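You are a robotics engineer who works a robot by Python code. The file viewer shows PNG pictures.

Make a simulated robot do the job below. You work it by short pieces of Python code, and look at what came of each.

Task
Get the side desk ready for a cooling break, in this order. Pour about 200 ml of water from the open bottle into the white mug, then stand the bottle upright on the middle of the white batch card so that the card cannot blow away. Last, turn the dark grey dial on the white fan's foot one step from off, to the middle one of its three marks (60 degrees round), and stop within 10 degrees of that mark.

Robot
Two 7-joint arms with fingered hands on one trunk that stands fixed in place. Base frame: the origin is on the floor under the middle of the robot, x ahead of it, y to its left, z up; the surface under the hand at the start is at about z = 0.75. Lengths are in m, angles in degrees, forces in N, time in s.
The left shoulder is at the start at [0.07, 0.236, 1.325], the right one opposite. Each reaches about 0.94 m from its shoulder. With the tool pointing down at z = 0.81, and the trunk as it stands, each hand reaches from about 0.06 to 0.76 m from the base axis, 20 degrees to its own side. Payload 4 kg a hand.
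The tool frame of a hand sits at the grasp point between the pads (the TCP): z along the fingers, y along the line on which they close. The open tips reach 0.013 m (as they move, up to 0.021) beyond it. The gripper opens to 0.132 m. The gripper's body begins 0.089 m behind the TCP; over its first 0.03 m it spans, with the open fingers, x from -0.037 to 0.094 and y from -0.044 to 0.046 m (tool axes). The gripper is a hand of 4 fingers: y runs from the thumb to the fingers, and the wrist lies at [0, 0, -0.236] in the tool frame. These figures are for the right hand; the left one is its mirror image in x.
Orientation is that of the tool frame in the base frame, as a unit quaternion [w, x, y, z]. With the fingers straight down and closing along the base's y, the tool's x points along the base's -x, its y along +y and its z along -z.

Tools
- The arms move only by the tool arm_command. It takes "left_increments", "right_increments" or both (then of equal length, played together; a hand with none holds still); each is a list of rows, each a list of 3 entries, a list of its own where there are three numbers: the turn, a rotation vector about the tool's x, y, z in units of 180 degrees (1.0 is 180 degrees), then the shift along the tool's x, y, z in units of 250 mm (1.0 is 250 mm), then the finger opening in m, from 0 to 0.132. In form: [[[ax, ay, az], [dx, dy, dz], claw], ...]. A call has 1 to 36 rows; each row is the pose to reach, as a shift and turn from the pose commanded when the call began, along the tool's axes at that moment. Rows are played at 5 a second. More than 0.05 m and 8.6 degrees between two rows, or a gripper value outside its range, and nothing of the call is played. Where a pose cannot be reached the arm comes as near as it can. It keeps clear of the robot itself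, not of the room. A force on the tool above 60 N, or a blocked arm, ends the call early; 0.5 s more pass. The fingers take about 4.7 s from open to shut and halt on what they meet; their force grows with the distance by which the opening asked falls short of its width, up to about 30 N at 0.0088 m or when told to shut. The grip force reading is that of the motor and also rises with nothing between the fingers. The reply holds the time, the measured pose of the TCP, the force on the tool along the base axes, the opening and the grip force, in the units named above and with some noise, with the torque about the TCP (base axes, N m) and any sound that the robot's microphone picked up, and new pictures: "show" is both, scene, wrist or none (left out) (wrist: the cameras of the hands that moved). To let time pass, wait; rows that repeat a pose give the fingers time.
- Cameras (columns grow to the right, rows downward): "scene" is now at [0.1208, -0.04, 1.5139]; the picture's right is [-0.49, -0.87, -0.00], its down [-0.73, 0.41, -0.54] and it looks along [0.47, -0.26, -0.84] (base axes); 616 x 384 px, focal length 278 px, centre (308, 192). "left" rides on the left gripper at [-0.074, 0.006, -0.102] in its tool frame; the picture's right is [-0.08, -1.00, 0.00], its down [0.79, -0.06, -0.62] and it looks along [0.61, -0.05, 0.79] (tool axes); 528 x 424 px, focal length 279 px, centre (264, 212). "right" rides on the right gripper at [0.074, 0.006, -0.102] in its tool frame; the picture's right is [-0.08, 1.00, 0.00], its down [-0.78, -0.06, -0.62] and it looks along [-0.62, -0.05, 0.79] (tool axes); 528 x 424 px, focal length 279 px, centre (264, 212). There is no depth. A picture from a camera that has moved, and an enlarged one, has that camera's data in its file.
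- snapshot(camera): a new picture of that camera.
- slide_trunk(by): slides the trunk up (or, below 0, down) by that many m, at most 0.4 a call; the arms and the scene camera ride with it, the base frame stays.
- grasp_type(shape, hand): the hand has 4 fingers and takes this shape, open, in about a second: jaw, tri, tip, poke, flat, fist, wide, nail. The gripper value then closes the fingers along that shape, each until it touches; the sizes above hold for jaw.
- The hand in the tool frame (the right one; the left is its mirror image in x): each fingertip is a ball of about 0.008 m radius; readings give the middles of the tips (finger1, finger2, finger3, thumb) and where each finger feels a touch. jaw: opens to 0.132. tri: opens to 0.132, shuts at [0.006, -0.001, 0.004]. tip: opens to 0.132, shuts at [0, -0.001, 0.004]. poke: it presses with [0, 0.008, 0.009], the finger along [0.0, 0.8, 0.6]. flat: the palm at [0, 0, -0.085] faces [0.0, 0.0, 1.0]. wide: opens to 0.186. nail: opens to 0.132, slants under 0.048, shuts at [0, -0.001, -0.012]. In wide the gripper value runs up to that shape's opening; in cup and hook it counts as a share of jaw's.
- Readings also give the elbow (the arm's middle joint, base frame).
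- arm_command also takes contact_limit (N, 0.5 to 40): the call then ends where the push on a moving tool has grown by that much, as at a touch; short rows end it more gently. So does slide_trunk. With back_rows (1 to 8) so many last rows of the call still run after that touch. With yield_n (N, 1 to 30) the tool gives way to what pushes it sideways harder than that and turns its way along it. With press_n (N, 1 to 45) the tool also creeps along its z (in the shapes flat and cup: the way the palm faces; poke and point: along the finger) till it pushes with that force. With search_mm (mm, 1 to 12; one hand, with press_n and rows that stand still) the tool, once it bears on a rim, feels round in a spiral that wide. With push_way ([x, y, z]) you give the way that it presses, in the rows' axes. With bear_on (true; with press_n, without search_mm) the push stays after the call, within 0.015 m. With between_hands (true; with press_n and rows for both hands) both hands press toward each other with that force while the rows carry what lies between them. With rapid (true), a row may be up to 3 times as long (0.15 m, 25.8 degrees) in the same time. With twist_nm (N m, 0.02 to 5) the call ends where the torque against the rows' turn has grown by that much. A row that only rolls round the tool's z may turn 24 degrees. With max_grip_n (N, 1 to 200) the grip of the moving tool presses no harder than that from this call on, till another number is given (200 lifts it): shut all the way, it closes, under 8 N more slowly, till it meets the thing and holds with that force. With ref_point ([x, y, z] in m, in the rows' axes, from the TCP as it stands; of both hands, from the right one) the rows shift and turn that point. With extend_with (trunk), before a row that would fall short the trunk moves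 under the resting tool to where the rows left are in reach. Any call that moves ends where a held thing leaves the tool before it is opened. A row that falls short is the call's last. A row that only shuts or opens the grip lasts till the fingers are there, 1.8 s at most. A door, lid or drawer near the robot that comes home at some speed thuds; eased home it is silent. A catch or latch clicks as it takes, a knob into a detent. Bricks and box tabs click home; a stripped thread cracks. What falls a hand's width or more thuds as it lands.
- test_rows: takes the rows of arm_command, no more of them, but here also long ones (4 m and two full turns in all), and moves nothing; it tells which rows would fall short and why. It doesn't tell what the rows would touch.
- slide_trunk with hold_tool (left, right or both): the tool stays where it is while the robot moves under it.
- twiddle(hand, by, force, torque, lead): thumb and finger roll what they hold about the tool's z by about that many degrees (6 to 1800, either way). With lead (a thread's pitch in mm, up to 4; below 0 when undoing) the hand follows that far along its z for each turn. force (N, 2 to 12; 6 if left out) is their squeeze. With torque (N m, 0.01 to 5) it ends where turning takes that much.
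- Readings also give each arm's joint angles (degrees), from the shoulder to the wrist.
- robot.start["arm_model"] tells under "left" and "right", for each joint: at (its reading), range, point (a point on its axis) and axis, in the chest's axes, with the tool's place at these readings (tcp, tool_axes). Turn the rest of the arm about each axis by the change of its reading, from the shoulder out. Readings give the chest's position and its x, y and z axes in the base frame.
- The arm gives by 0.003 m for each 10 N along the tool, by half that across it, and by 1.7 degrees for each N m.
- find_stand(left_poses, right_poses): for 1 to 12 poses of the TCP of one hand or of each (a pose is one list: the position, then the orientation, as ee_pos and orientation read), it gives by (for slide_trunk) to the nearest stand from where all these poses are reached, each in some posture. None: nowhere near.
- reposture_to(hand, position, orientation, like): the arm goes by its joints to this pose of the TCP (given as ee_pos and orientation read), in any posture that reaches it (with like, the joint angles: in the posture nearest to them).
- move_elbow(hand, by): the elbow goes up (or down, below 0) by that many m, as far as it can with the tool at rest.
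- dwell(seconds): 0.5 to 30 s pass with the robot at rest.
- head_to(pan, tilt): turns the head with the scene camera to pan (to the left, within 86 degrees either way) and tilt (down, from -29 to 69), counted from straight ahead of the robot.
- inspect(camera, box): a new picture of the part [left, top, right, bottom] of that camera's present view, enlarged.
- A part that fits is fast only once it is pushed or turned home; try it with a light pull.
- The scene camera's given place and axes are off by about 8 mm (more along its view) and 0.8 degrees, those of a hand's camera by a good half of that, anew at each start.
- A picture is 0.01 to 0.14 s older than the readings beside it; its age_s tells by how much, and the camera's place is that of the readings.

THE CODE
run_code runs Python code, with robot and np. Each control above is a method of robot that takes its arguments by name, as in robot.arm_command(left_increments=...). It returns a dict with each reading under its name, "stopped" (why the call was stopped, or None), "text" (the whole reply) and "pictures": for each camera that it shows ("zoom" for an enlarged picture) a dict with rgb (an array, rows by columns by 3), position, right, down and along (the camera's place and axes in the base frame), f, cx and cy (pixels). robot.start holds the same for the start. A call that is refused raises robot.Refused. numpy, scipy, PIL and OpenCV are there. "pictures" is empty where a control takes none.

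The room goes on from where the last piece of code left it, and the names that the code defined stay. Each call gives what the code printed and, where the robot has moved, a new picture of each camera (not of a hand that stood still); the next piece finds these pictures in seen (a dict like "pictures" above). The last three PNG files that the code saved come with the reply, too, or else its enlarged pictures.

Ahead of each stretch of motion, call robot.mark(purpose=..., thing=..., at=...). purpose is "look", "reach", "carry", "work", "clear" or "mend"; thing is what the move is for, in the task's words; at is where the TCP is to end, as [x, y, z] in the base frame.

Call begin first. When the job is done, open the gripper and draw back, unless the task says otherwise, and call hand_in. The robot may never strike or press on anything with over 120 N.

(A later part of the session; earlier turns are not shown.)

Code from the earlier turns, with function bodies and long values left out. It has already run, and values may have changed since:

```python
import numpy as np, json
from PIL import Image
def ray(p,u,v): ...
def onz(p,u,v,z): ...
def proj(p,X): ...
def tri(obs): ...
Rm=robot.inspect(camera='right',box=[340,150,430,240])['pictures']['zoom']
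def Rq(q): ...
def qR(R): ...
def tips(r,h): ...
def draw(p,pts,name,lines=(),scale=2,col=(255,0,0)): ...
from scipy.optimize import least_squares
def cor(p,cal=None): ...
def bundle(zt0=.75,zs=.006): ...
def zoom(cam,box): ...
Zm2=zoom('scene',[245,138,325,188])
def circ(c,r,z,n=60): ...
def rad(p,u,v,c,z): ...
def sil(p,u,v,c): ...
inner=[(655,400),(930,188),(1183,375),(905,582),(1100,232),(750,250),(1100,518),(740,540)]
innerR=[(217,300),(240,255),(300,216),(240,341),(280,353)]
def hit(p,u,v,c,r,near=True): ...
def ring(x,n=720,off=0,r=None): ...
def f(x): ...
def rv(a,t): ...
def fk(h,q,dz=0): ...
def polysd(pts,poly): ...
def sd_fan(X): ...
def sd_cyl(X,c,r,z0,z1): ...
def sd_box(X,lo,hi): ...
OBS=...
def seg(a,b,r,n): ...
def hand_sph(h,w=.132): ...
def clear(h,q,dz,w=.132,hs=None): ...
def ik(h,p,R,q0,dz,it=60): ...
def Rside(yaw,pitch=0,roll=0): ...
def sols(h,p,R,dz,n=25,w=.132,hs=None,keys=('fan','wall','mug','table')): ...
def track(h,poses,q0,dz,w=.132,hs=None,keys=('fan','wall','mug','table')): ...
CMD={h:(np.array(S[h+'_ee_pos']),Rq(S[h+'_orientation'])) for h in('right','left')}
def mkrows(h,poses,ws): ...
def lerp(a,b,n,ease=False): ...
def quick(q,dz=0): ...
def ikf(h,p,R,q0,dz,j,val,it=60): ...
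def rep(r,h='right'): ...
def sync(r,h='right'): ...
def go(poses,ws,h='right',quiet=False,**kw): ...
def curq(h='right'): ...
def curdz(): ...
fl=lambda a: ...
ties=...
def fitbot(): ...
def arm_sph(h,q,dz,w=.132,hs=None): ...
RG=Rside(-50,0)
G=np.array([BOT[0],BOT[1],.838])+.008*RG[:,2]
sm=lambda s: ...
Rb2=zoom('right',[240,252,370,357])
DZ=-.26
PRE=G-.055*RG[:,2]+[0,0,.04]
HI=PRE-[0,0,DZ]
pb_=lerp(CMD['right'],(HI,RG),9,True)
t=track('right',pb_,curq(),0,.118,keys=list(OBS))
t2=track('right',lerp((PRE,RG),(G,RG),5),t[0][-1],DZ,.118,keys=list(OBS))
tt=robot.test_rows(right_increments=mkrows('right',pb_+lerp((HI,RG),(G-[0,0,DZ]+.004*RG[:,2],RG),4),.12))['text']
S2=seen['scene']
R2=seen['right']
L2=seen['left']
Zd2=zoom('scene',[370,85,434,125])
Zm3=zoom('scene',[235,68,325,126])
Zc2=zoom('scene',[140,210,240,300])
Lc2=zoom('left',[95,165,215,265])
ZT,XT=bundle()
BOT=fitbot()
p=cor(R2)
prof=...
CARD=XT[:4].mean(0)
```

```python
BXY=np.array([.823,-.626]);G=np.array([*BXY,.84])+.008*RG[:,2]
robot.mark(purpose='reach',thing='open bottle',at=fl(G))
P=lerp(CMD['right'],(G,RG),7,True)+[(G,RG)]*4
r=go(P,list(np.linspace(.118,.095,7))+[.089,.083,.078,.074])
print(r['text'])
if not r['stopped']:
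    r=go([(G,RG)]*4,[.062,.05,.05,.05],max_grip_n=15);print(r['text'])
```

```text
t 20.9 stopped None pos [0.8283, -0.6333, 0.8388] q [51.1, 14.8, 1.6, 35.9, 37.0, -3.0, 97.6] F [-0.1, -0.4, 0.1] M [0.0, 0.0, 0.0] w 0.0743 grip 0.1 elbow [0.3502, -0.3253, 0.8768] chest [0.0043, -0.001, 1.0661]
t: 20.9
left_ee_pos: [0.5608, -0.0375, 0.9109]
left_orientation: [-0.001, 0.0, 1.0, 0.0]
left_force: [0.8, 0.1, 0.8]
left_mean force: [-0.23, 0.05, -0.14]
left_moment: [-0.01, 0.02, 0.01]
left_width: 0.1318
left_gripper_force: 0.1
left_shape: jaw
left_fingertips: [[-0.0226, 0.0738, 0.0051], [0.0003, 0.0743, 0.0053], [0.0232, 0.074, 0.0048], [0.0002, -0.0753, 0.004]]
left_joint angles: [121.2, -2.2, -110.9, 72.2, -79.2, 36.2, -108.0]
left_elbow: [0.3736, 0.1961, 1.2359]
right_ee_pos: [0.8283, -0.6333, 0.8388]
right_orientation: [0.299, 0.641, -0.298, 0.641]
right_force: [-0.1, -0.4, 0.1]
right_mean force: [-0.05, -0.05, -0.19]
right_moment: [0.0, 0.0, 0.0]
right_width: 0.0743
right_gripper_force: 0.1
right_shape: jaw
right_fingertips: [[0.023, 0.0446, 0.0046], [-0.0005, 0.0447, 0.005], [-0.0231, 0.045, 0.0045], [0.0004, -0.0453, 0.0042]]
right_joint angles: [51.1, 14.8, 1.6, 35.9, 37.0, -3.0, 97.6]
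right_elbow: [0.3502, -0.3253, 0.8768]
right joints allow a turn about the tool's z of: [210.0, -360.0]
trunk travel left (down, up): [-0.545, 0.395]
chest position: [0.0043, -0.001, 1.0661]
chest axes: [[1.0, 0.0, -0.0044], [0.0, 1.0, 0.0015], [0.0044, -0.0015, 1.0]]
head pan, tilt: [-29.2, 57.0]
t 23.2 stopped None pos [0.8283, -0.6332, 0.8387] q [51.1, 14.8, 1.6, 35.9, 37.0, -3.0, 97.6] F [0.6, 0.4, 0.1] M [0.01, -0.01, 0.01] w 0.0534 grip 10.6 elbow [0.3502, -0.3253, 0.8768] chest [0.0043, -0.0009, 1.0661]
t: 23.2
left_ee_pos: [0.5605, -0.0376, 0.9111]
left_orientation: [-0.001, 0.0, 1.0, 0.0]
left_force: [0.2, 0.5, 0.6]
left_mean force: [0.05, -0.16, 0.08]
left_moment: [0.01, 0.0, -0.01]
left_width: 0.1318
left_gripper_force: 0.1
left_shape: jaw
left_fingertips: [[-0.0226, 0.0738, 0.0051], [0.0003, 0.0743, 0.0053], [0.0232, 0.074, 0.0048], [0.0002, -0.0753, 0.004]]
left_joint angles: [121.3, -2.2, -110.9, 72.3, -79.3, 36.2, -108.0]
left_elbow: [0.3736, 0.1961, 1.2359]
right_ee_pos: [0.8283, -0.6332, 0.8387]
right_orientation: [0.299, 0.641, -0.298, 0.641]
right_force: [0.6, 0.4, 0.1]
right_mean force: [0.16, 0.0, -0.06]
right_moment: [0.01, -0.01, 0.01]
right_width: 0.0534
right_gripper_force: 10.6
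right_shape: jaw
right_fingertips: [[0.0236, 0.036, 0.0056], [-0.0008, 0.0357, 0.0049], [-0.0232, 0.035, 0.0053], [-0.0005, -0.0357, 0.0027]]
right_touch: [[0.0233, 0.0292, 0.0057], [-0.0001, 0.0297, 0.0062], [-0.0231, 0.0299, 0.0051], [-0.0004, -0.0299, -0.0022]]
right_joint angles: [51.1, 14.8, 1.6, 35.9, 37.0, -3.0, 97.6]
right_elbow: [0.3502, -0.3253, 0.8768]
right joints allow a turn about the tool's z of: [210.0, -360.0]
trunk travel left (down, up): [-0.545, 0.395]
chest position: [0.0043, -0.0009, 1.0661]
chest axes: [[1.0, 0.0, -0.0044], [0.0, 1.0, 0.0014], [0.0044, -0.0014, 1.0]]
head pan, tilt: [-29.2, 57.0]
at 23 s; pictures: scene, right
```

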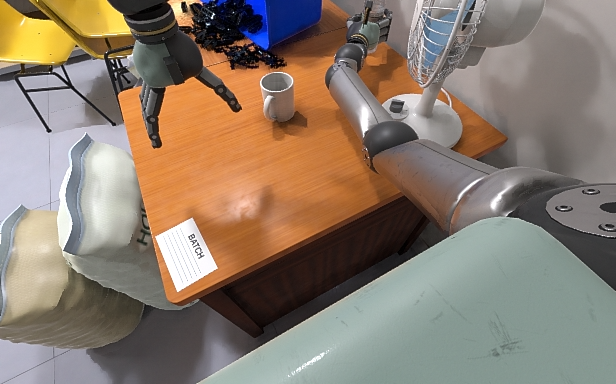

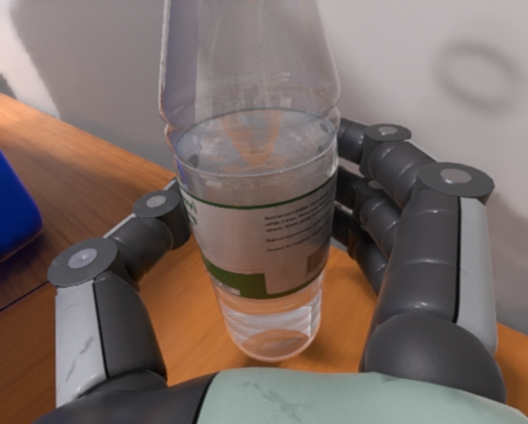

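```python
R3=seen['right'];R3['cam']='right';rG=r
Rb4=zoom('right',[120,60,390,277])
# mug refit with all views
def fitmug():
    pm=cor(Zm2);pr=cor(Rm)
    def f(x):
        c=x[:2];h,ri,ro,rb=x[2:]
        r=[rad(pm,u/3,v/3,c,h)-ri for u,v in inner]+[.5*(rad(pr,u,v,c,h)-ri) for u,v in innerR]
        r+=[sil(pm,u/3,v/3,c)[0]-ro for u,v in[(633,440),(1213,420)]]+[sil(pm,u/3,v/3,c)[0]-rb for u,v in[(700,760),(1222,750)]]
        r+=[rad(pm,u/3,v/3,c,ZT+.003)-rb for u,v in[(970,995),(1100,962),(1190,882)]]
        r+=[.5*(rad(pr,u,v,c,ZT+.003)-rb) for u,v in[(250,88),(190,110),(153,155)]]
        return np.array(r)*1000
    res=least_squares(f,[.66,-.25,.85,.037,.04,.039]);print(res.x,res.fun.round(1));return res.x
MUG=fitmug()
draw(cor(Zm3),[],'a.png',[circ(MUG,MUG[3],MUG[2]),circ(MUG,MUG[5],ZT+.003)])
# volume kept at each tilt
hh=np.array([0,.004,.012,.130,.137,.150,.168,.185,.191,.213]);rr=np.array([.026,.0305,.0316,.0316,.0302,.025,.0183,.0128,.0112,.011])
hs_=np.linspace(0.001,.213,800);rs_=np.interp(hs_,hh,rr);dh=hs_[1]-hs_[0]
def vol_up(h): return (np.pi*rs_**2*(hs_<h)).sum()*dh*1e6
def keep(th,head=0):
    t=np.radians(th);lev=.213*np.cos(t)-.011*np.sin(t)+head
    d=np.clip((lev-hs_*np.cos(t))/np.sin(t)/rs_,-1,1)
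    return (rs_**2*(np.arccos(-d)+d*np.sqrt(1-d*d))).sum()*dh*1e6
print('V0',vol_up(.122),'full',vol_up(.213));print([(t,round(keep(t)),round(keep(t,.003))) for t in(65,70,74,76,78,80,82,84,86,87,88,89,90,91,92)])
def hold_sph():
    P,r=hand_sph('right',.064)
    B=np.array([[h-.088,0,-.008] for h in(.025,.06,.1,.13,.16,.185,.2)]);return np.vstack([P,B]),np.concatenate([r,[.039,.033,.033,.033,.022,.014,.017]])
HH=hold_sph();LIP=np.array([.125,-.0125,-.008])
def pourpose(th,psi,lipz=.868,short=.014):
    R=Rside(psi,0,-th);left=np.array([-np.sin(np.radians(psi)),np.cos(np.radians(psi)),0])
    return np.array([MUG[0],MUG[1],lipz])-short*left-R@LIP,R
for up in(.1,.16,.26):
  for psi in(-15,-30):
    dz=DZ+up
    L1=(G-.05*RG[:,2]+[0,0,.035],RG)
    qa=track('right',lerp((G,RG),L1,4),curq(),DZ)[0][-1]
    A=(L1[0]+[0,0,up],RG);Pp=pourpose(80,psi);B=(np.array([*Pp[0][:2],.92])+[.03,0,0],Rside(psi-10,0))
    path=lerp(A,B,8)+lerp(B,pourpose(75,psi),6)+[pourpose(90,psi)]
    t=track('right',path,qa,dz,hs=HH,keys=('fan','table','mug','base'))
    if not t: print(up,psi,None);continue
    print(up,psi,t[0][7].round(),t[0][-1].round(),t[1])
    for yc in(45,65):
        Rc=Rside(yc,0);Cp=(np.array([CARD[0],CARD[1],.84])+.008*Rc[:,2],Rc);U=(np.array([*Pp[0][:2],.9]),Rside(psi,0));M_=(np.array([.52,-.2,.97]),Rside(15,0))
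        t2=track('right',lerp(path[-1],U,6)+lerp(U,M_,6)+lerp(M_,Cp,8),t[0][-1],dz,hs=HH,keys=('fan','table','mug'))
        print('     card',yc,None if not t2 else (t2[0][11].round(),t2[0][-1].round(),fk('right',t2[0][-1],dz)[2][3],t2[1]))
```

```text
[ 0.6771 -0.2441  0.8468  0.0359  0.04    0.0382] [ 0.4  0.1  0.4 -0.3  0.5 -1.1 -0.4  0.4  0.2 -0.3  0.1 -0.   0.2 -0.
  0.   0.3  0.   0.   0.2 -0.2 -0.2 -0.3 -0.2]
V0 377.83749962663126 full 505.6986395424038
[(65, 488, 496), (70, 470, 482), (74, 444, 460), (76, 424, 444), (78, 397, 421), (80, 361, 390), (82, 318, 349), (84, 272, 305), (86, 226, 258), (87, 202, 235), (88, 179, 211), (89, 156, 188), (90, 134, 165), (91, 112, 142), (92, 92, 121)]
0.1 -15 [  5.  11.  -9. 106.  35. -23.  89.] [ -1.  37. -24. 108.  39. -22.  25.] {'fan': (0.056, 12, 0), 'table': (0.034, 15, 13), 'mug': (0.013, 58, 13), 'base': (0.061, 54, 13)}
     card 45 (array([-23.,  34.,  -8., 141.,   8., -23., 114.]), array([-18.,  19., -40., 121.,  -2.,  -5.,  92.]), array([-0.0135, -0.3284,  0.8392]), {'fan': (0.065, 42, 2), 'table': (-0.012, 54, 19), 'mug': (0.022, 54, 8)})
     card 65 (array([-23.,  34.,  -8., 141.,   8., -23., 114.]), array([ -4.,  29., -38., 117., -21.,   3., 110.]), array([ 0.0704, -0.3867,  0.8507]), {'fan': (0.065, 42, 2), 'table': (-0.012, 54, 19), 'mug': (0.022, 54, 8)})
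0.1 -30 [  8.   3. -16. 104.  59. -16.  74.] [  2.  24. -29. 109.  62. -23.   3.] {'fan': (0.051, 54, 14), 'table': (0.031, 15, 13), 'mug': (0.013, 58, 13), 'base': (0.044, 54, 13)}
     card 45 (array([-21.,  43., -15., 141.,  18., -23., 115.]), array([-14.,  23., -46., 121.,   6.,  -5.,  95.]), array([ 0.013 , -0.3532,  0.8416]), {'fan': (0.058, 54, 0), 'table': (-0.012, 54, 19), 'mug': (0.027, 54, 8)})
     card 65 (array([-21.,  43., -15., 141.,  18., -23., 115.]), array([ -0.,  33., -45., 117., -14.,   3., 112.]), array([ 0.0903, -0.406 ,  0.8614]), {'fan': (0.058, 54, 0), 'table': (-0.012, 54, 19), 'mug': (0.027, 54, 8)})
0.16 -15 [  3.  11.  -9.  99.  34. -14.  94.] [ -0.  35. -28.  98.  41. -15.  28.] {'fan': (0.045, 12, 0), 'table': (0.042, 54, 11), 'mug': (0.013, 58, 13), 'base': (0.061, 54, 13)}
     card 45 (array([-25.,  33., -12., 133.,  11., -13., 111.]), array([-17.,  19., -41., 111.,  -0.,   4.,  92.]), array([-0.0058, -0.3296,  0.8977]), {'fan': (0.065, 42, 2), 'table': (-0.012, 54, 19), 'mug': (0.022, 54, 8)})
     card 65 (array([-25.,  33., -12., 133.,  11., -13., 111.]), array([ -4.,  28., -41., 107., -19.,  11., 105.]), array([ 0.0716, -0.3803,  0.9077]), {'fan': (0.065, 42, 2), 'table': (-0.012, 54, 19), 'mug': (0.022, 54, 8)})
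0.16 -30 [  6.   2. -15.  96.  56.  -9.  83.] [  1.  23. -31.  99.  61. -17.  12.] {'fan': (0.051, 54, 14), 'table': (0.04, 15, 13), 'mug': (0.013, 58, 13), 'base': (0.044, 54, 13)}
     card 45 (array([-23.,  40., -18., 133.,  19., -13., 113.]), array([-14.,  22., -47., 111.,   6.,   4.,  95.]), array([ 0.0132, -0.3469,  0.8993]), {'fan': (0.058, 54, 0), 'table': (-0.012, 54, 19), 'mug': (0.027, 54, 8)})
     card 65 (array([-23.,  40., -18., 133.,  19., -13., 113.]), array([ -1.,  31., -47., 107., -13.,  11., 108.]), array([ 0.0866, -0.3939,  0.9147]), {'fan': (0.058, 54, 0), 'table': (-0.012, 54, 19), 'mug': (0.027, 54, 8)})
0.26 -15 [  3.   9. -10.  81.  34.   0. 101.] [  4.  29. -34.  78.  45.  -2.  36.] {'fan': (0.05, 12, 0), 'table': (0.042, 54, 11), 'mug': (0.013, 58, 13), 'base': (0.061, 54, 13)}
     card 45 (array([-24.,  31., -19., 117.,  16.,   2., 109.]), array([-12.,  17., -46.,  91.,   3.,  19.,  94.]), array([ 0.0198, -0.3158,  0.9893]), {'fan': (0.065, 42, 2), 'table': (-0.012, 54, 19), 'mug': (0.022, 54, 8)})
     card 65 (array([-24.,  31., -19., 117.,  16.,   2., 109.]), array([  0.,  25., -49.,  87., -14.,  25., 101.]), array([ 0.0927, -0.3591,  0.9997]), {'fan': (0.065, 42, 2), 'table': (-0.012, 54, 19), 'mug': (0.022, 54, 8)})
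0.26 -30 [  6.  -0. -13.  79.  53.   3.  95.] [  3.  19. -35.  78.  61.  -6.  25.] {'fan': (0.051, 54, 14), 'table': (0.042, 54, 11), 'mug': (0.013, 58, 13), 'base': (0.044, 54, 13)}
     card 45 (array([-22.,  35., -24., 117.,  21.,   2., 111.]), array([-10.,  19., -50.,  91.,   8.,  19.,  97.]), array([ 0.0308, -0.3248,  0.9901]), {'fan': (0.058, 54, 0), 'table': (-0.012, 54, 19), 'mug': (0.027, 54, 8)})
     card 65 (array([-22.,  35., -24., 117.,  21.,   2., 111.]), array([  2.,  26., -53.,  87., -10.,  25., 103.]), array([ 0.1016, -0.3662,  1.0032]), {'fan': (0.058, 54, 0), 'table': (-0.012, 54, 19), 'mug': (0.027, 54, 8)})
at 23 s; pictures: a.png
```

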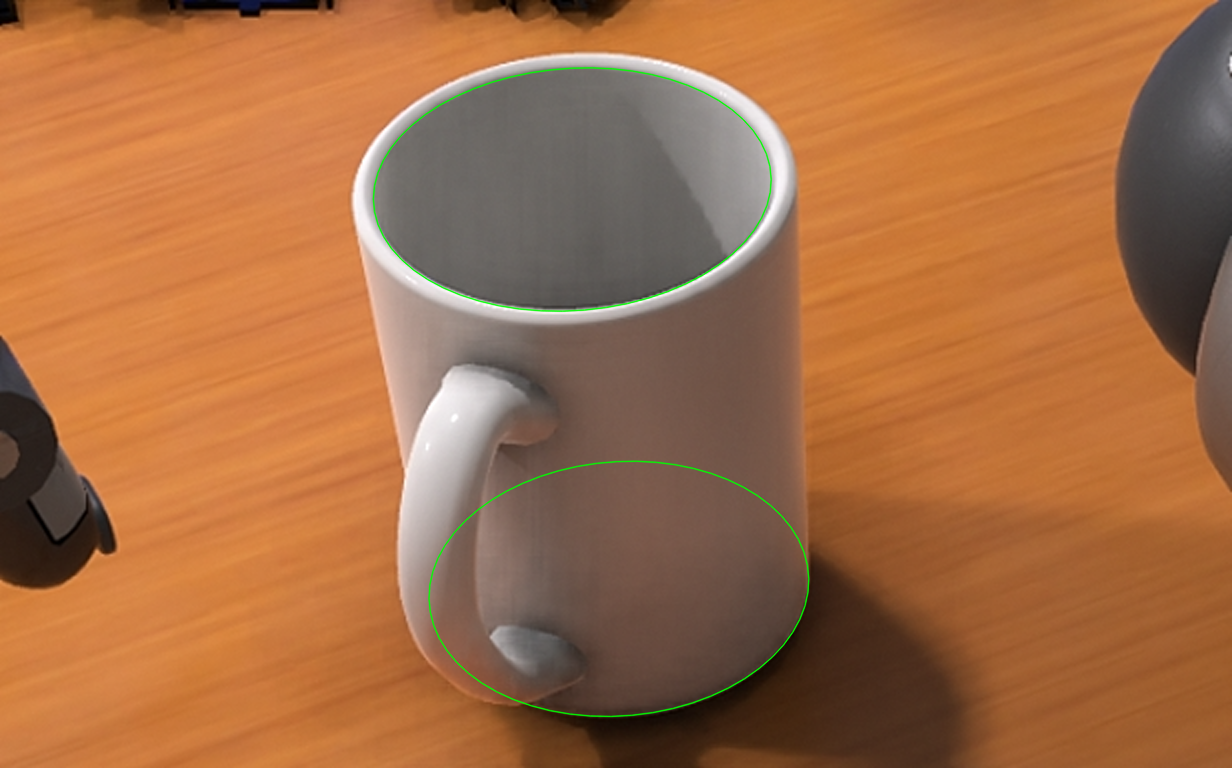

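```python
PSI=-15;WG=.04
robot.mark(purpose='carry',thing='open bottle',at=fl(pourpose(70,PSI,lipz=.89)[0]))
L1=(G-.05*RG[:,2]+[0,0,.035],RG)
P=[(G,RG)]+[(G-.05*RG[:,2]*sm(s)**2+[0,0,.035*sm(s)],RG) for s in np.linspace(0,1,8)[1:]]
r=go(P,WG,max_grip_n=15);print(r.get('right_touch'))
cc=[clear('right',curq(),curdz()+d,hs=HH)['fan'] for d in np.linspace(0,.2,6)];print(cc)
if not r['stopped'] and r['right_force'][2]<-2.5:
    r=robot.slide_trunk(by=.2);rep(r);print(r.get('right_touch'))
    CMD['right']=(CMD['right'][0]+[0,0,.2],CMD['right'][1]);print(CMD['right'][0])
```

```text
t 25.5 stopped None pos [0.7943, -0.5943, 0.8748] q [40.3, 13.2, 0.4, 61.4, 42.1, -15.5, 89.1] F [-0.3, 0.5, -4.3] M [-0.04, -0.02, -0.01] w 0.0535 grip 14.8 elbow [0.3105, -0.3145, 0.8259] chest [0.0039, -0.0017, 1.0661]
[[0.0225, 0.03, 0.0038], [0.0003, 0.0306, 0.0036], [-0.0229, 0.0285, 0.005], [0.0002, -0.0301, -0.0026]]
[(0.085, 12), (0.066, 12), (0.052, 12), (0.042, 11), (0.038, 11), (0.038, 11)]
t 28.3 stopped None pos [0.7958, -0.595, 1.0737] q [40.2, 13.8, -0.6, 61.2, 42.5, -16.0, 90.1] F [0.1, 0.2, -3.1] M [-0.01, 0.01, -0.02] w 0.0535 grip 15.0 elbow [0.3156, -0.3178, 1.0281] chest [0.0072, -0.0029, 1.2639]
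[[0.0224, 0.0302, 0.0038], [0.0012, 0.0293, 0.0037], [-0.0226, 0.0292, 0.0041], [-0.0001, -0.0299, -0.0012]]
[ 0.796  -0.5938  1.075 ]
at 28 s; pictures: scene, right, left
```

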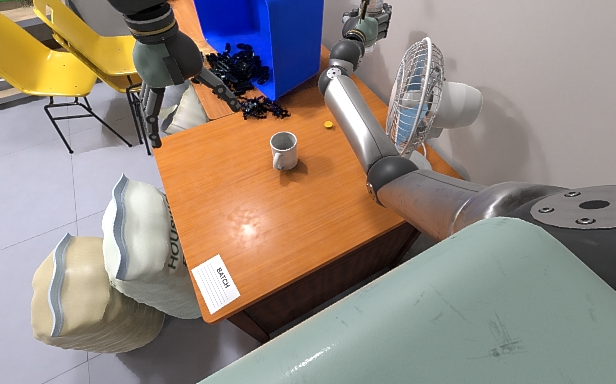

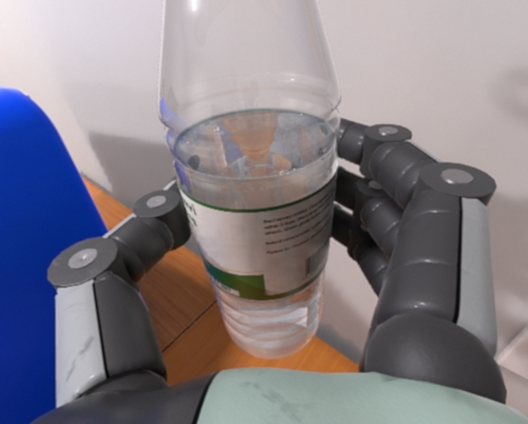

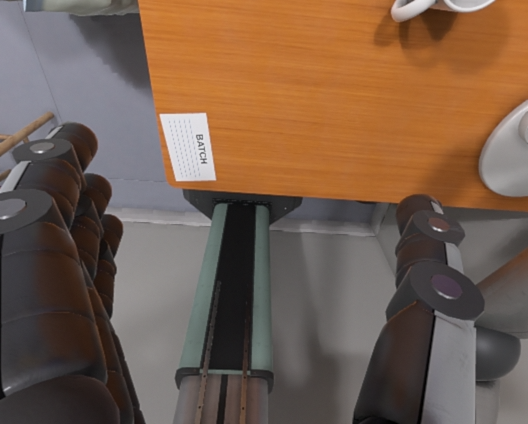

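```python
from scipy.interpolate import PchipInterpolator,CubicSpline
def spline(ts,keys,n,ease=True):
    f=PchipInterpolator(ts,np.array(keys,float));s=np.linspace(0,1,n+1)[1:]
    if ease: s=.75*sm(s)+.25*s
    return [(k[:3],Rside(*k[3:])) for k in f(s)]
D=pourpose(65,PSI,lipz=.897)
P=spline([0,.35,.68,1],[[*CMD['right'][0],-50,0,0],[.705,-.465,1.0,-36,0,-3],[.655,-.39,.915,-19,0,-30],[*D[0],PSI,0,-65]],28)
t=track('right',P,curq(),curdz(),hs=HH,keys=list(OBS));print(t[0][-1].round(),t[1])
tt=robot.test_rows(right_increments=mkrows('right',P+[pourpose(a,PSI) for a in(75,85,95)],WG))['text'];print(tt)
assert tt.startswith('every') and min(v[0] for v in t[1].values())>.02
r=go(P,WG)
r=robot.dwell(seconds=4);rep(r);print(r['text'][r['text'].find('right_ee'):]);F0=r['right_mean force']
Zp=zoom('scene',[250,115,370,190]);Rp=zoom('right',[120,60,390,277])
def bottle_lines(r,off=np.zeros(3)):
    p=np.array(r['right_ee_pos']);R=Rq(r['right_orientation']);a=np.linspace(0,2*np.pi,50);L=[]
    for h,rr_ in[(.213,.0127),(.112,.0325),(.064,.0325),(.003,.031)]:
        L.append(p+(np.stack([np.full(50,h-.088),rr_*np.cos(a),-.008+rr_*np.sin(a)],1)+off)@R.T)
    return L
draw(cor(Zp),[],'a.png',bottle_lines(r)+[circ(MUG,MUG[3],MUG[2])])
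Image.fromarray(np.hstack([Rb4['rgb'],Rp['rgb']])).save('b.png')
```

```text
[ -0.  27. -25.  87.  39.  -4.  53.] {'fan': (0.039, 11, 0), 'table': (0.04, 54, 26), 'wall': (0.091, 23, 0), 'mug': (0.026, 58, 27), 'base': (0.065, 54, 27), 'cap': (0.077, 54, 25), 'bin': (0.094, 38, 0)}
every row is in reach
right fingertips at the last pose, as now bent (base frame): [[0.661, -0.356, 0.923], [0.655, -0.378, 0.925], [0.649, -0.4, 0.927], [0.652, -0.383, 0.856]]
t 34.9 stopped None pos [0.6501, -0.3752, 0.8535] q [-0.9, 26.7, -25.2, 87.1, 39.2, -3.3, 52.9] F [-0.2, 0.4, -3.8] M [0.06, -0.04, 0.01] w 0.0535 grip 15.1 elbow [0.0935, -0.3782, 0.9492] chest [0.005, -0.0016, 1.2661]
t 38.9 stopped None pos [0.6502, -0.3752, 0.8538] q [-0.9, 26.7, -25.2, 87.2, 39.2, -3.3, 52.9] F [0.7, 0.0, -2.9] M [0.03, -0.06, 0.01] w 0.0535 grip 15.2 elbow [0.0925, -0.3784, 0.9471] chest [0.005, -0.0016, 1.2661]
right_ee_pos: [0.6502, -0.3752, 0.8538]
right_orientation: [0.456, 0.64, 0.298, 0.542]
right_force: [0.7, 0.0, -2.9]
right_mean force: [-0.06, -0.03, -3.68]
right_moment: [0.03, -0.06, 0.01]
right_width: 0.0535
right_gripper_force: 15.2
right_shape: jaw
right_fingertips: [[0.0229, 0.0346, 0.0044], [-0.0008, 0.0357, 0.0049], [-0.0232, 0.035, 0.0053], [0.0002, -0.0355, 0.0031]]
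right_touch: [[0.0225, 0.0291, 0.004], [0.0005, 0.0287, 0.0043], [-0.0232, 0.029, 0.0042], [0.0006, -0.0301, -0.0018]]
right_joint angles: [-0.9, 26.7, -25.2, 87.2, 39.2, -3.3, 52.9]
right_elbow: [0.0925, -0.3784, 0.9471]
trunk travel left (down, up): [-0.745, 0.195]
chest position: [0.005, -0.0016, 1.2661]
chest axes: [[1.0, 0.0, -0.0036], [0.0, 1.0, 0.0015], [0.0036, -0.0015, 1.0]]
head pan, tilt: [-29.2, 57.0]
at 39 s; pictures: scene, right, a.png, b.png
```

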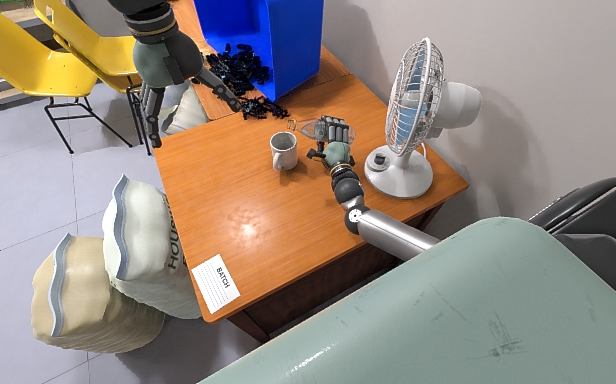

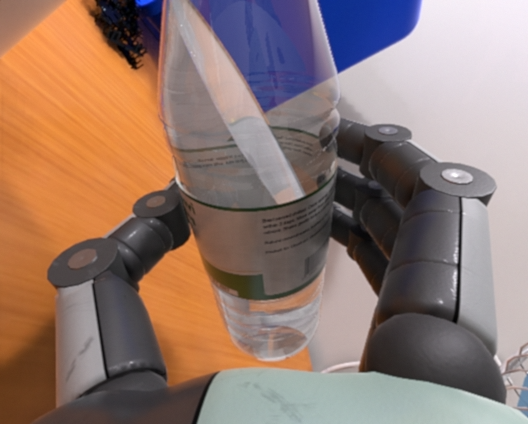

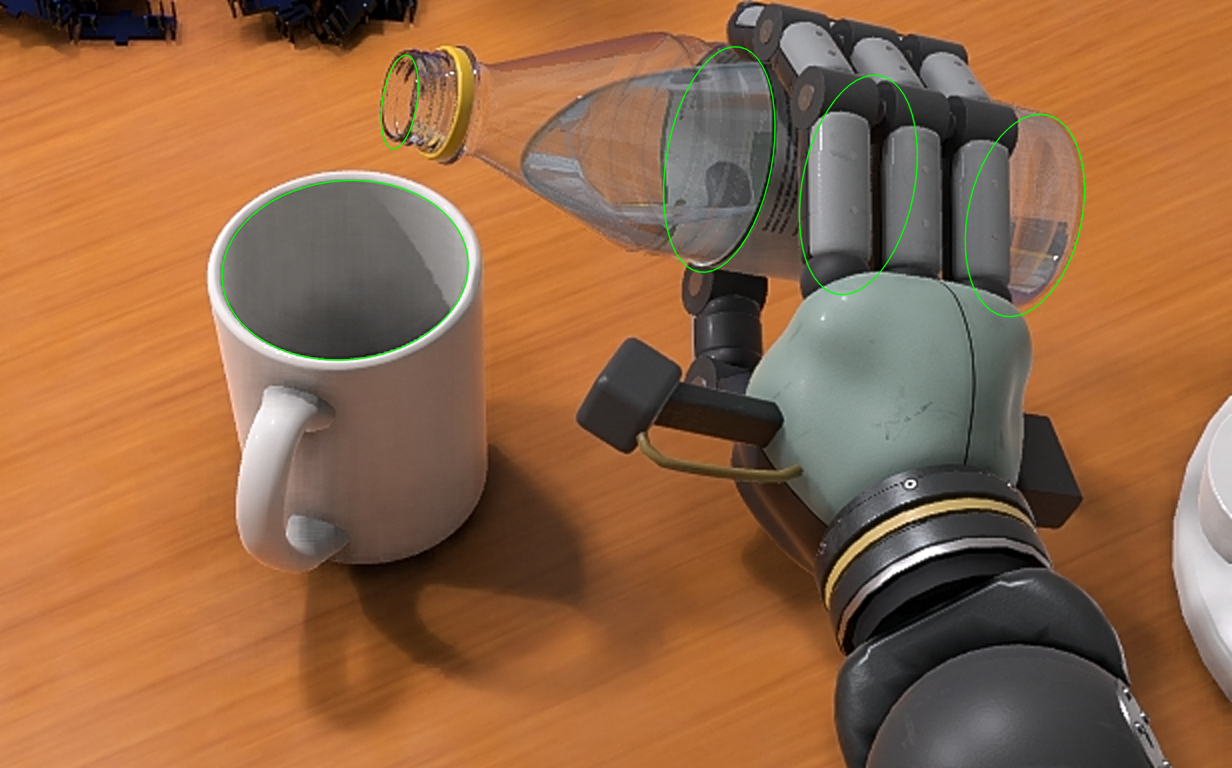

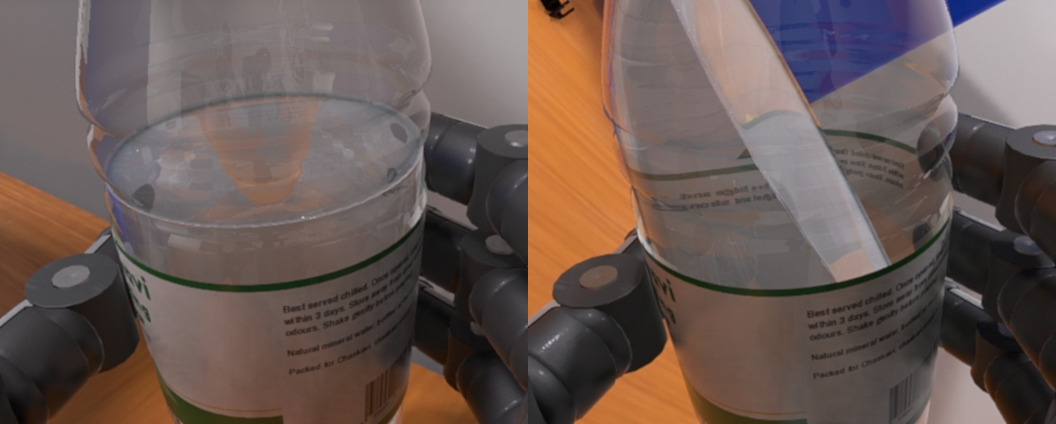

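```python
robot.mark(purpose='work',thing='pour water from the bottle into the white mug',at=fl(pourpose(89,PSI)[0]))
th=list(np.interp(np.linspace(0,1,9)[1:],[0,1],[65,78]))+list(np.arange(78.5,85.01,.5))
lz=lambda a: float(np.interp(a,[65,78],[.897,.868]))
P=[pourpose(a,PSI,lipz=lz(a)) for a in th]
r=go(P,WG)
Zp1=zoom('scene',[255,120,335,170])
r=robot.dwell(seconds=2);rep(r);print(r['right_mean force'])
Zp2=zoom('scene',[255,120,335,170])
draw(cor(Zp1),[],'a.png');draw(cor(Zp2),[],'b.png')
```

```text
t 43.6 stopped None pos [0.6488, -0.3813, 0.8679] q [0.0, 31.4, -29.6, 89.8, 42.7, -7.4, 35.7] F [0.3, 0.8, -3.3] M [0.04, -0.03, 0.0] w 0.0535 grip 14.8 elbow [0.1007, -0.4022, 0.9614] chest [0.0049, -0.0017, 1.2656]
t 46.1 stopped None pos [0.6488, -0.3815, 0.868] q [0.1, 31.4, -29.5, 89.7, 42.7, -7.4, 35.7] F [-0.3, -0.3, -2.5] M [0.0, -0.03, 0.0] w 0.0535 grip 14.7 elbow [0.1007, -0.4022, 0.9614] chest [0.0049, -0.0017, 1.2656]
[-0.14, 0.0, -3.31]
at 47 s; pictures: scene, right, a.png, b.png
```

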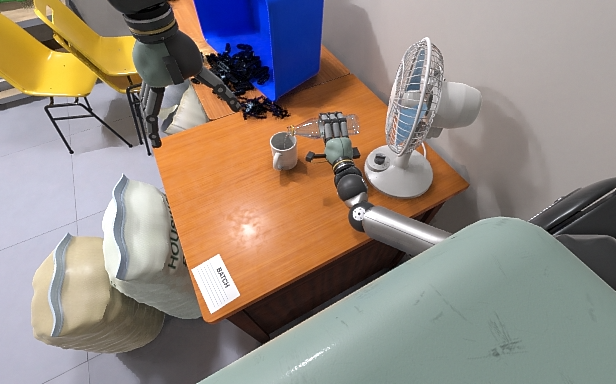

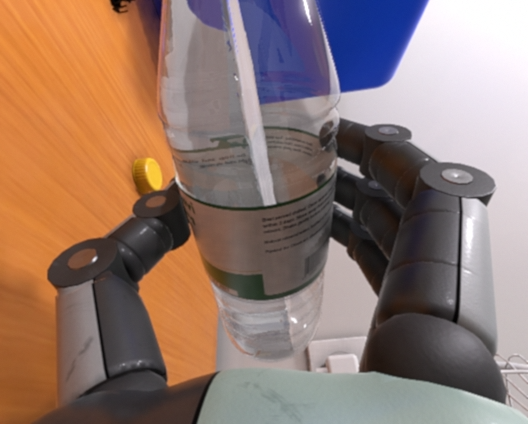

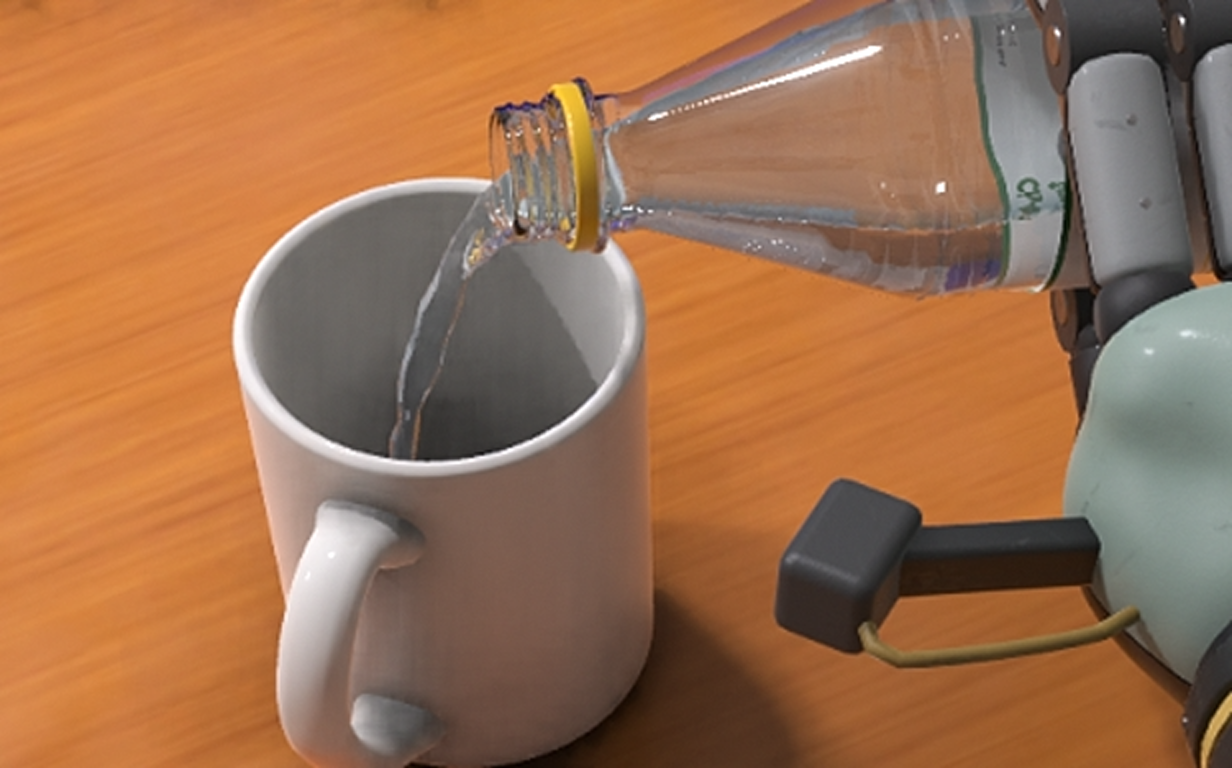

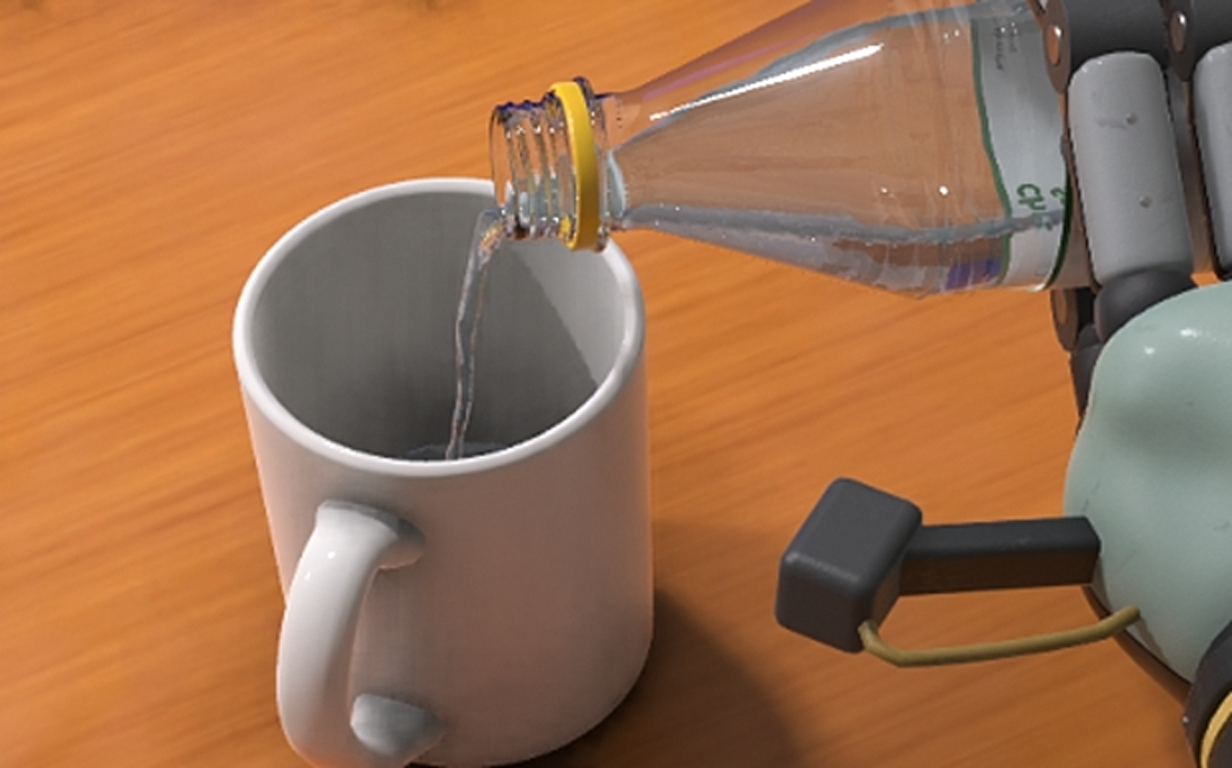

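```python
print(hit(cor(Zp2),465/2,443/2,MUG,.035,False))
r=go([pourpose(a,PSI) for a in np.arange(85.5,88.01,.5)],WG)
r=robot.dwell(seconds=3);print(r['t'],r['right_mean force'])
Zp3=zoom('scene',[255,120,335,170])
r=robot.dwell(seconds=4);print(r['t'],r['right_mean force'])
Zp4=zoom('scene',[255,120,335,170])
draw(cor(Zp3),[],'a.png');draw(cor(Zp4),[],'b.png')
```

```text
[ 0.7089 -0.2589  0.7748]
t 52.4 stopped None pos [0.6498, -0.3811, 0.8744] q [0.1, 32.4, -29.9, 91.1, 42.8, -8.7, 32.7] F [-0.9, -1.2, -3.5] M [0.0, -0.02, -0.02] w 0.0535 grip 14.9 elbow [0.0984, -0.4098, 0.9656] chest [0.005, -0.0016, 1.2656]
55.6 [-0.02, 0.1, -2.43]
60.0 [-0.15, 0.06, -2.38]
at 61 s; pictures: scene, right, a.png, b.png
```

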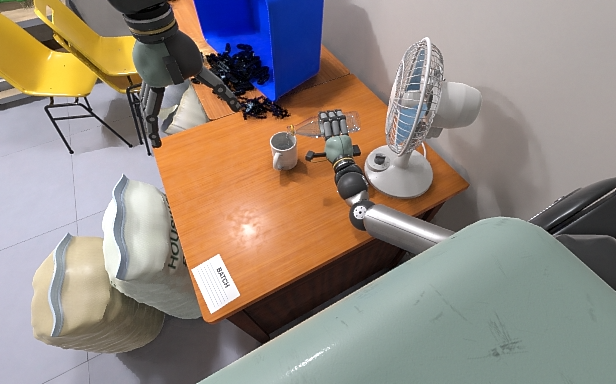

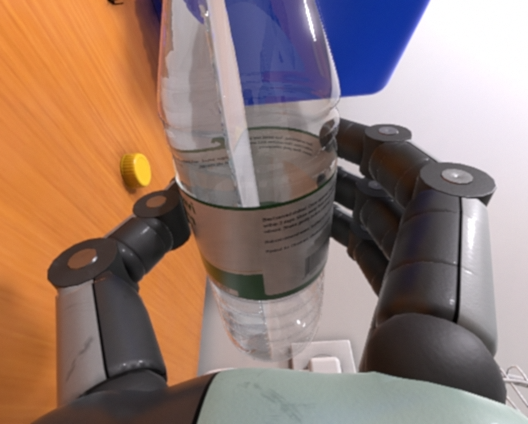

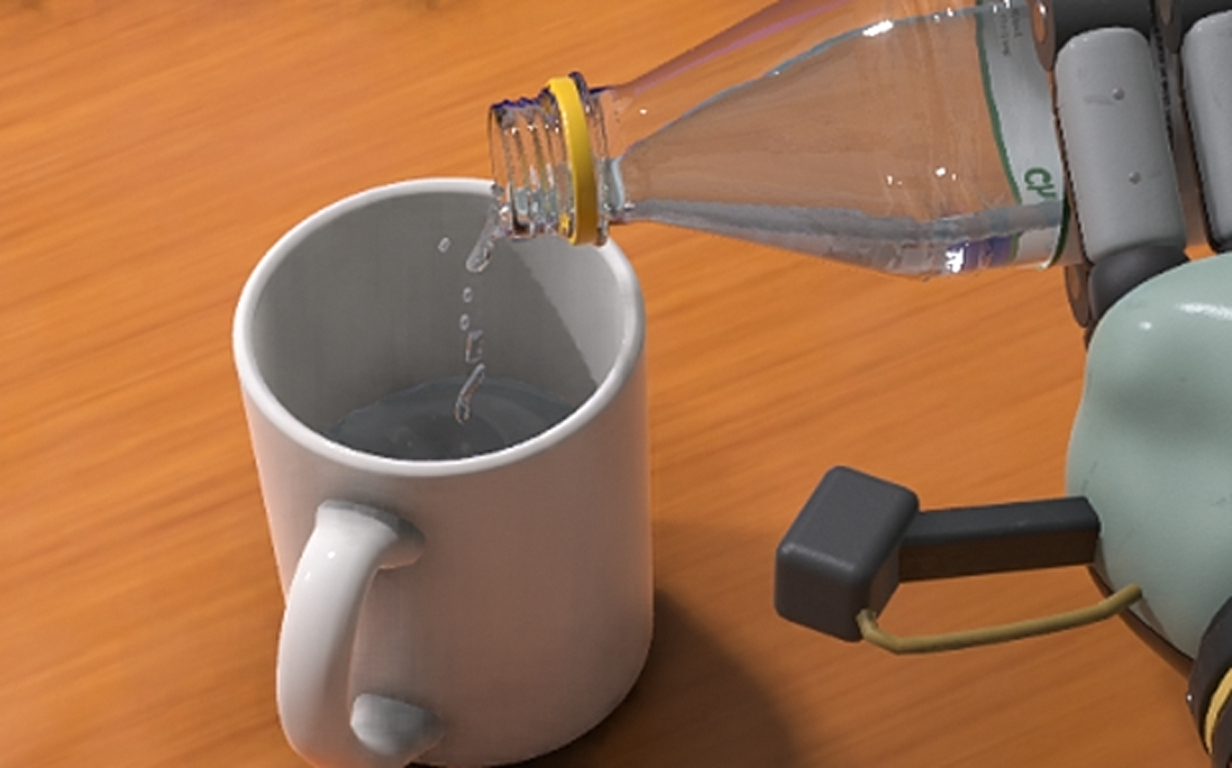

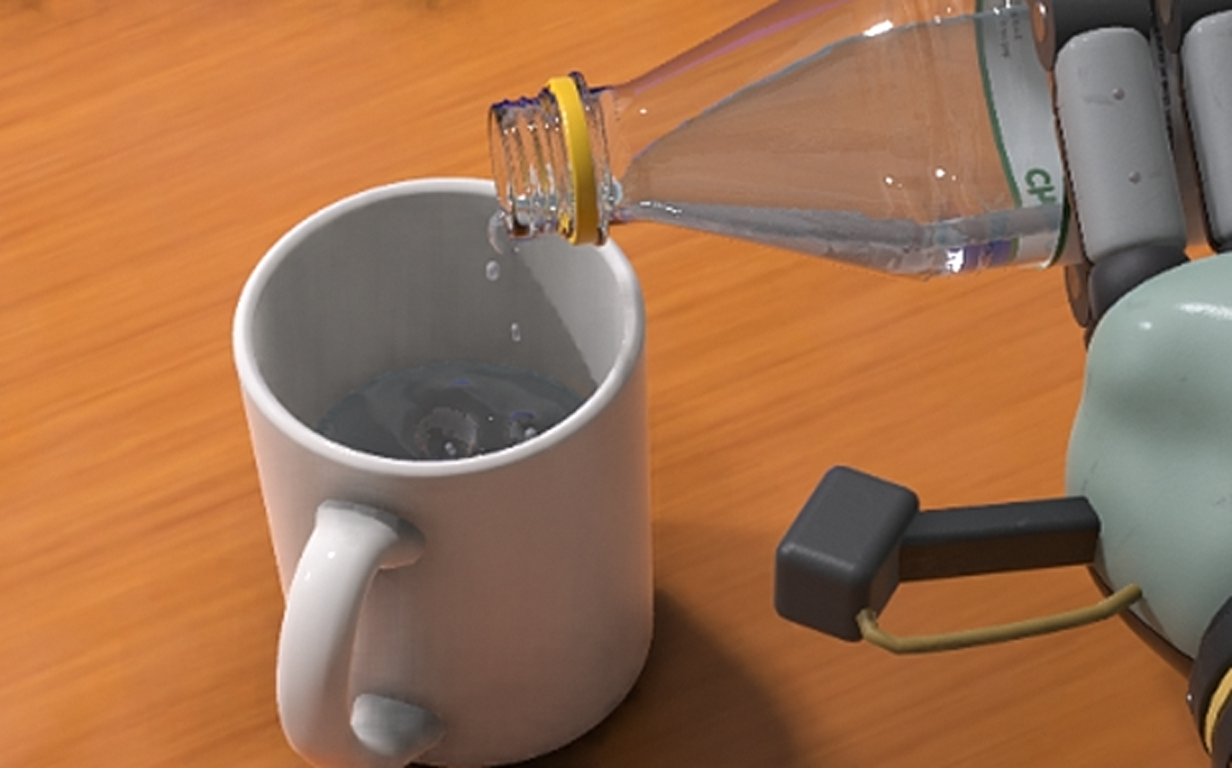

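```python
print(hit(cor(Zp3),462/2,377/2,MUG,.035,False),hit(cor(Zp4),460/2,359/2,MUG,.035,False))
r=go([pourpose(a,PSI) for a in np.arange(88.5,90.51,.5)],WG)
r=robot.dwell(seconds=3.5);print(r['t'],r['right_mean force'])
Zp5=zoom('scene',[255,120,335,170])
r=go([pourpose(a,PSI) for a in(89,86.5,84,82)],WG)
r=robot.dwell(seconds=4);print(r['t'],r['right_mean force'])
Zp6=zoom('scene',[255,120,335,170])
draw(cor(Zp5),[],'a.png');draw(cor(Zp6),[],'b.png')
```

```text
[ 0.7084 -0.2598  0.7949] [ 0.7085 -0.2597  0.8002]
t 65.8 stopped None pos [0.6488, -0.3809, 0.88] q [0.2, 33.0, -30.2, 92.1, 43.3, -9.5, 30.2] F [0.3, -0.4, -1.0] M [-0.03, 0.0, -0.01] w 0.0534 grip 15.3 elbow [0.097, -0.4099, 0.9665] chest [0.0048, -0.0016, 1.2656]
69.5 [0.13, -0.08, -1.95]
t 71.0 stopped None pos [0.649, -0.3815, 0.8611] q [-0.1, 30.2, -28.7, 88.3, 41.9, -5.8, 38.4] F [-0.1, 1.2, -2.1] M [0.01, -0.03, 0.01] w 0.0534 grip 15.3 elbow [0.096, -0.398, 0.9577] chest [0.0049, -0.0015, 1.2656]
75.2 [-0.04, -0.01, -1.75]
at 75 s; pictures: scene, right, a.png, b.png
```

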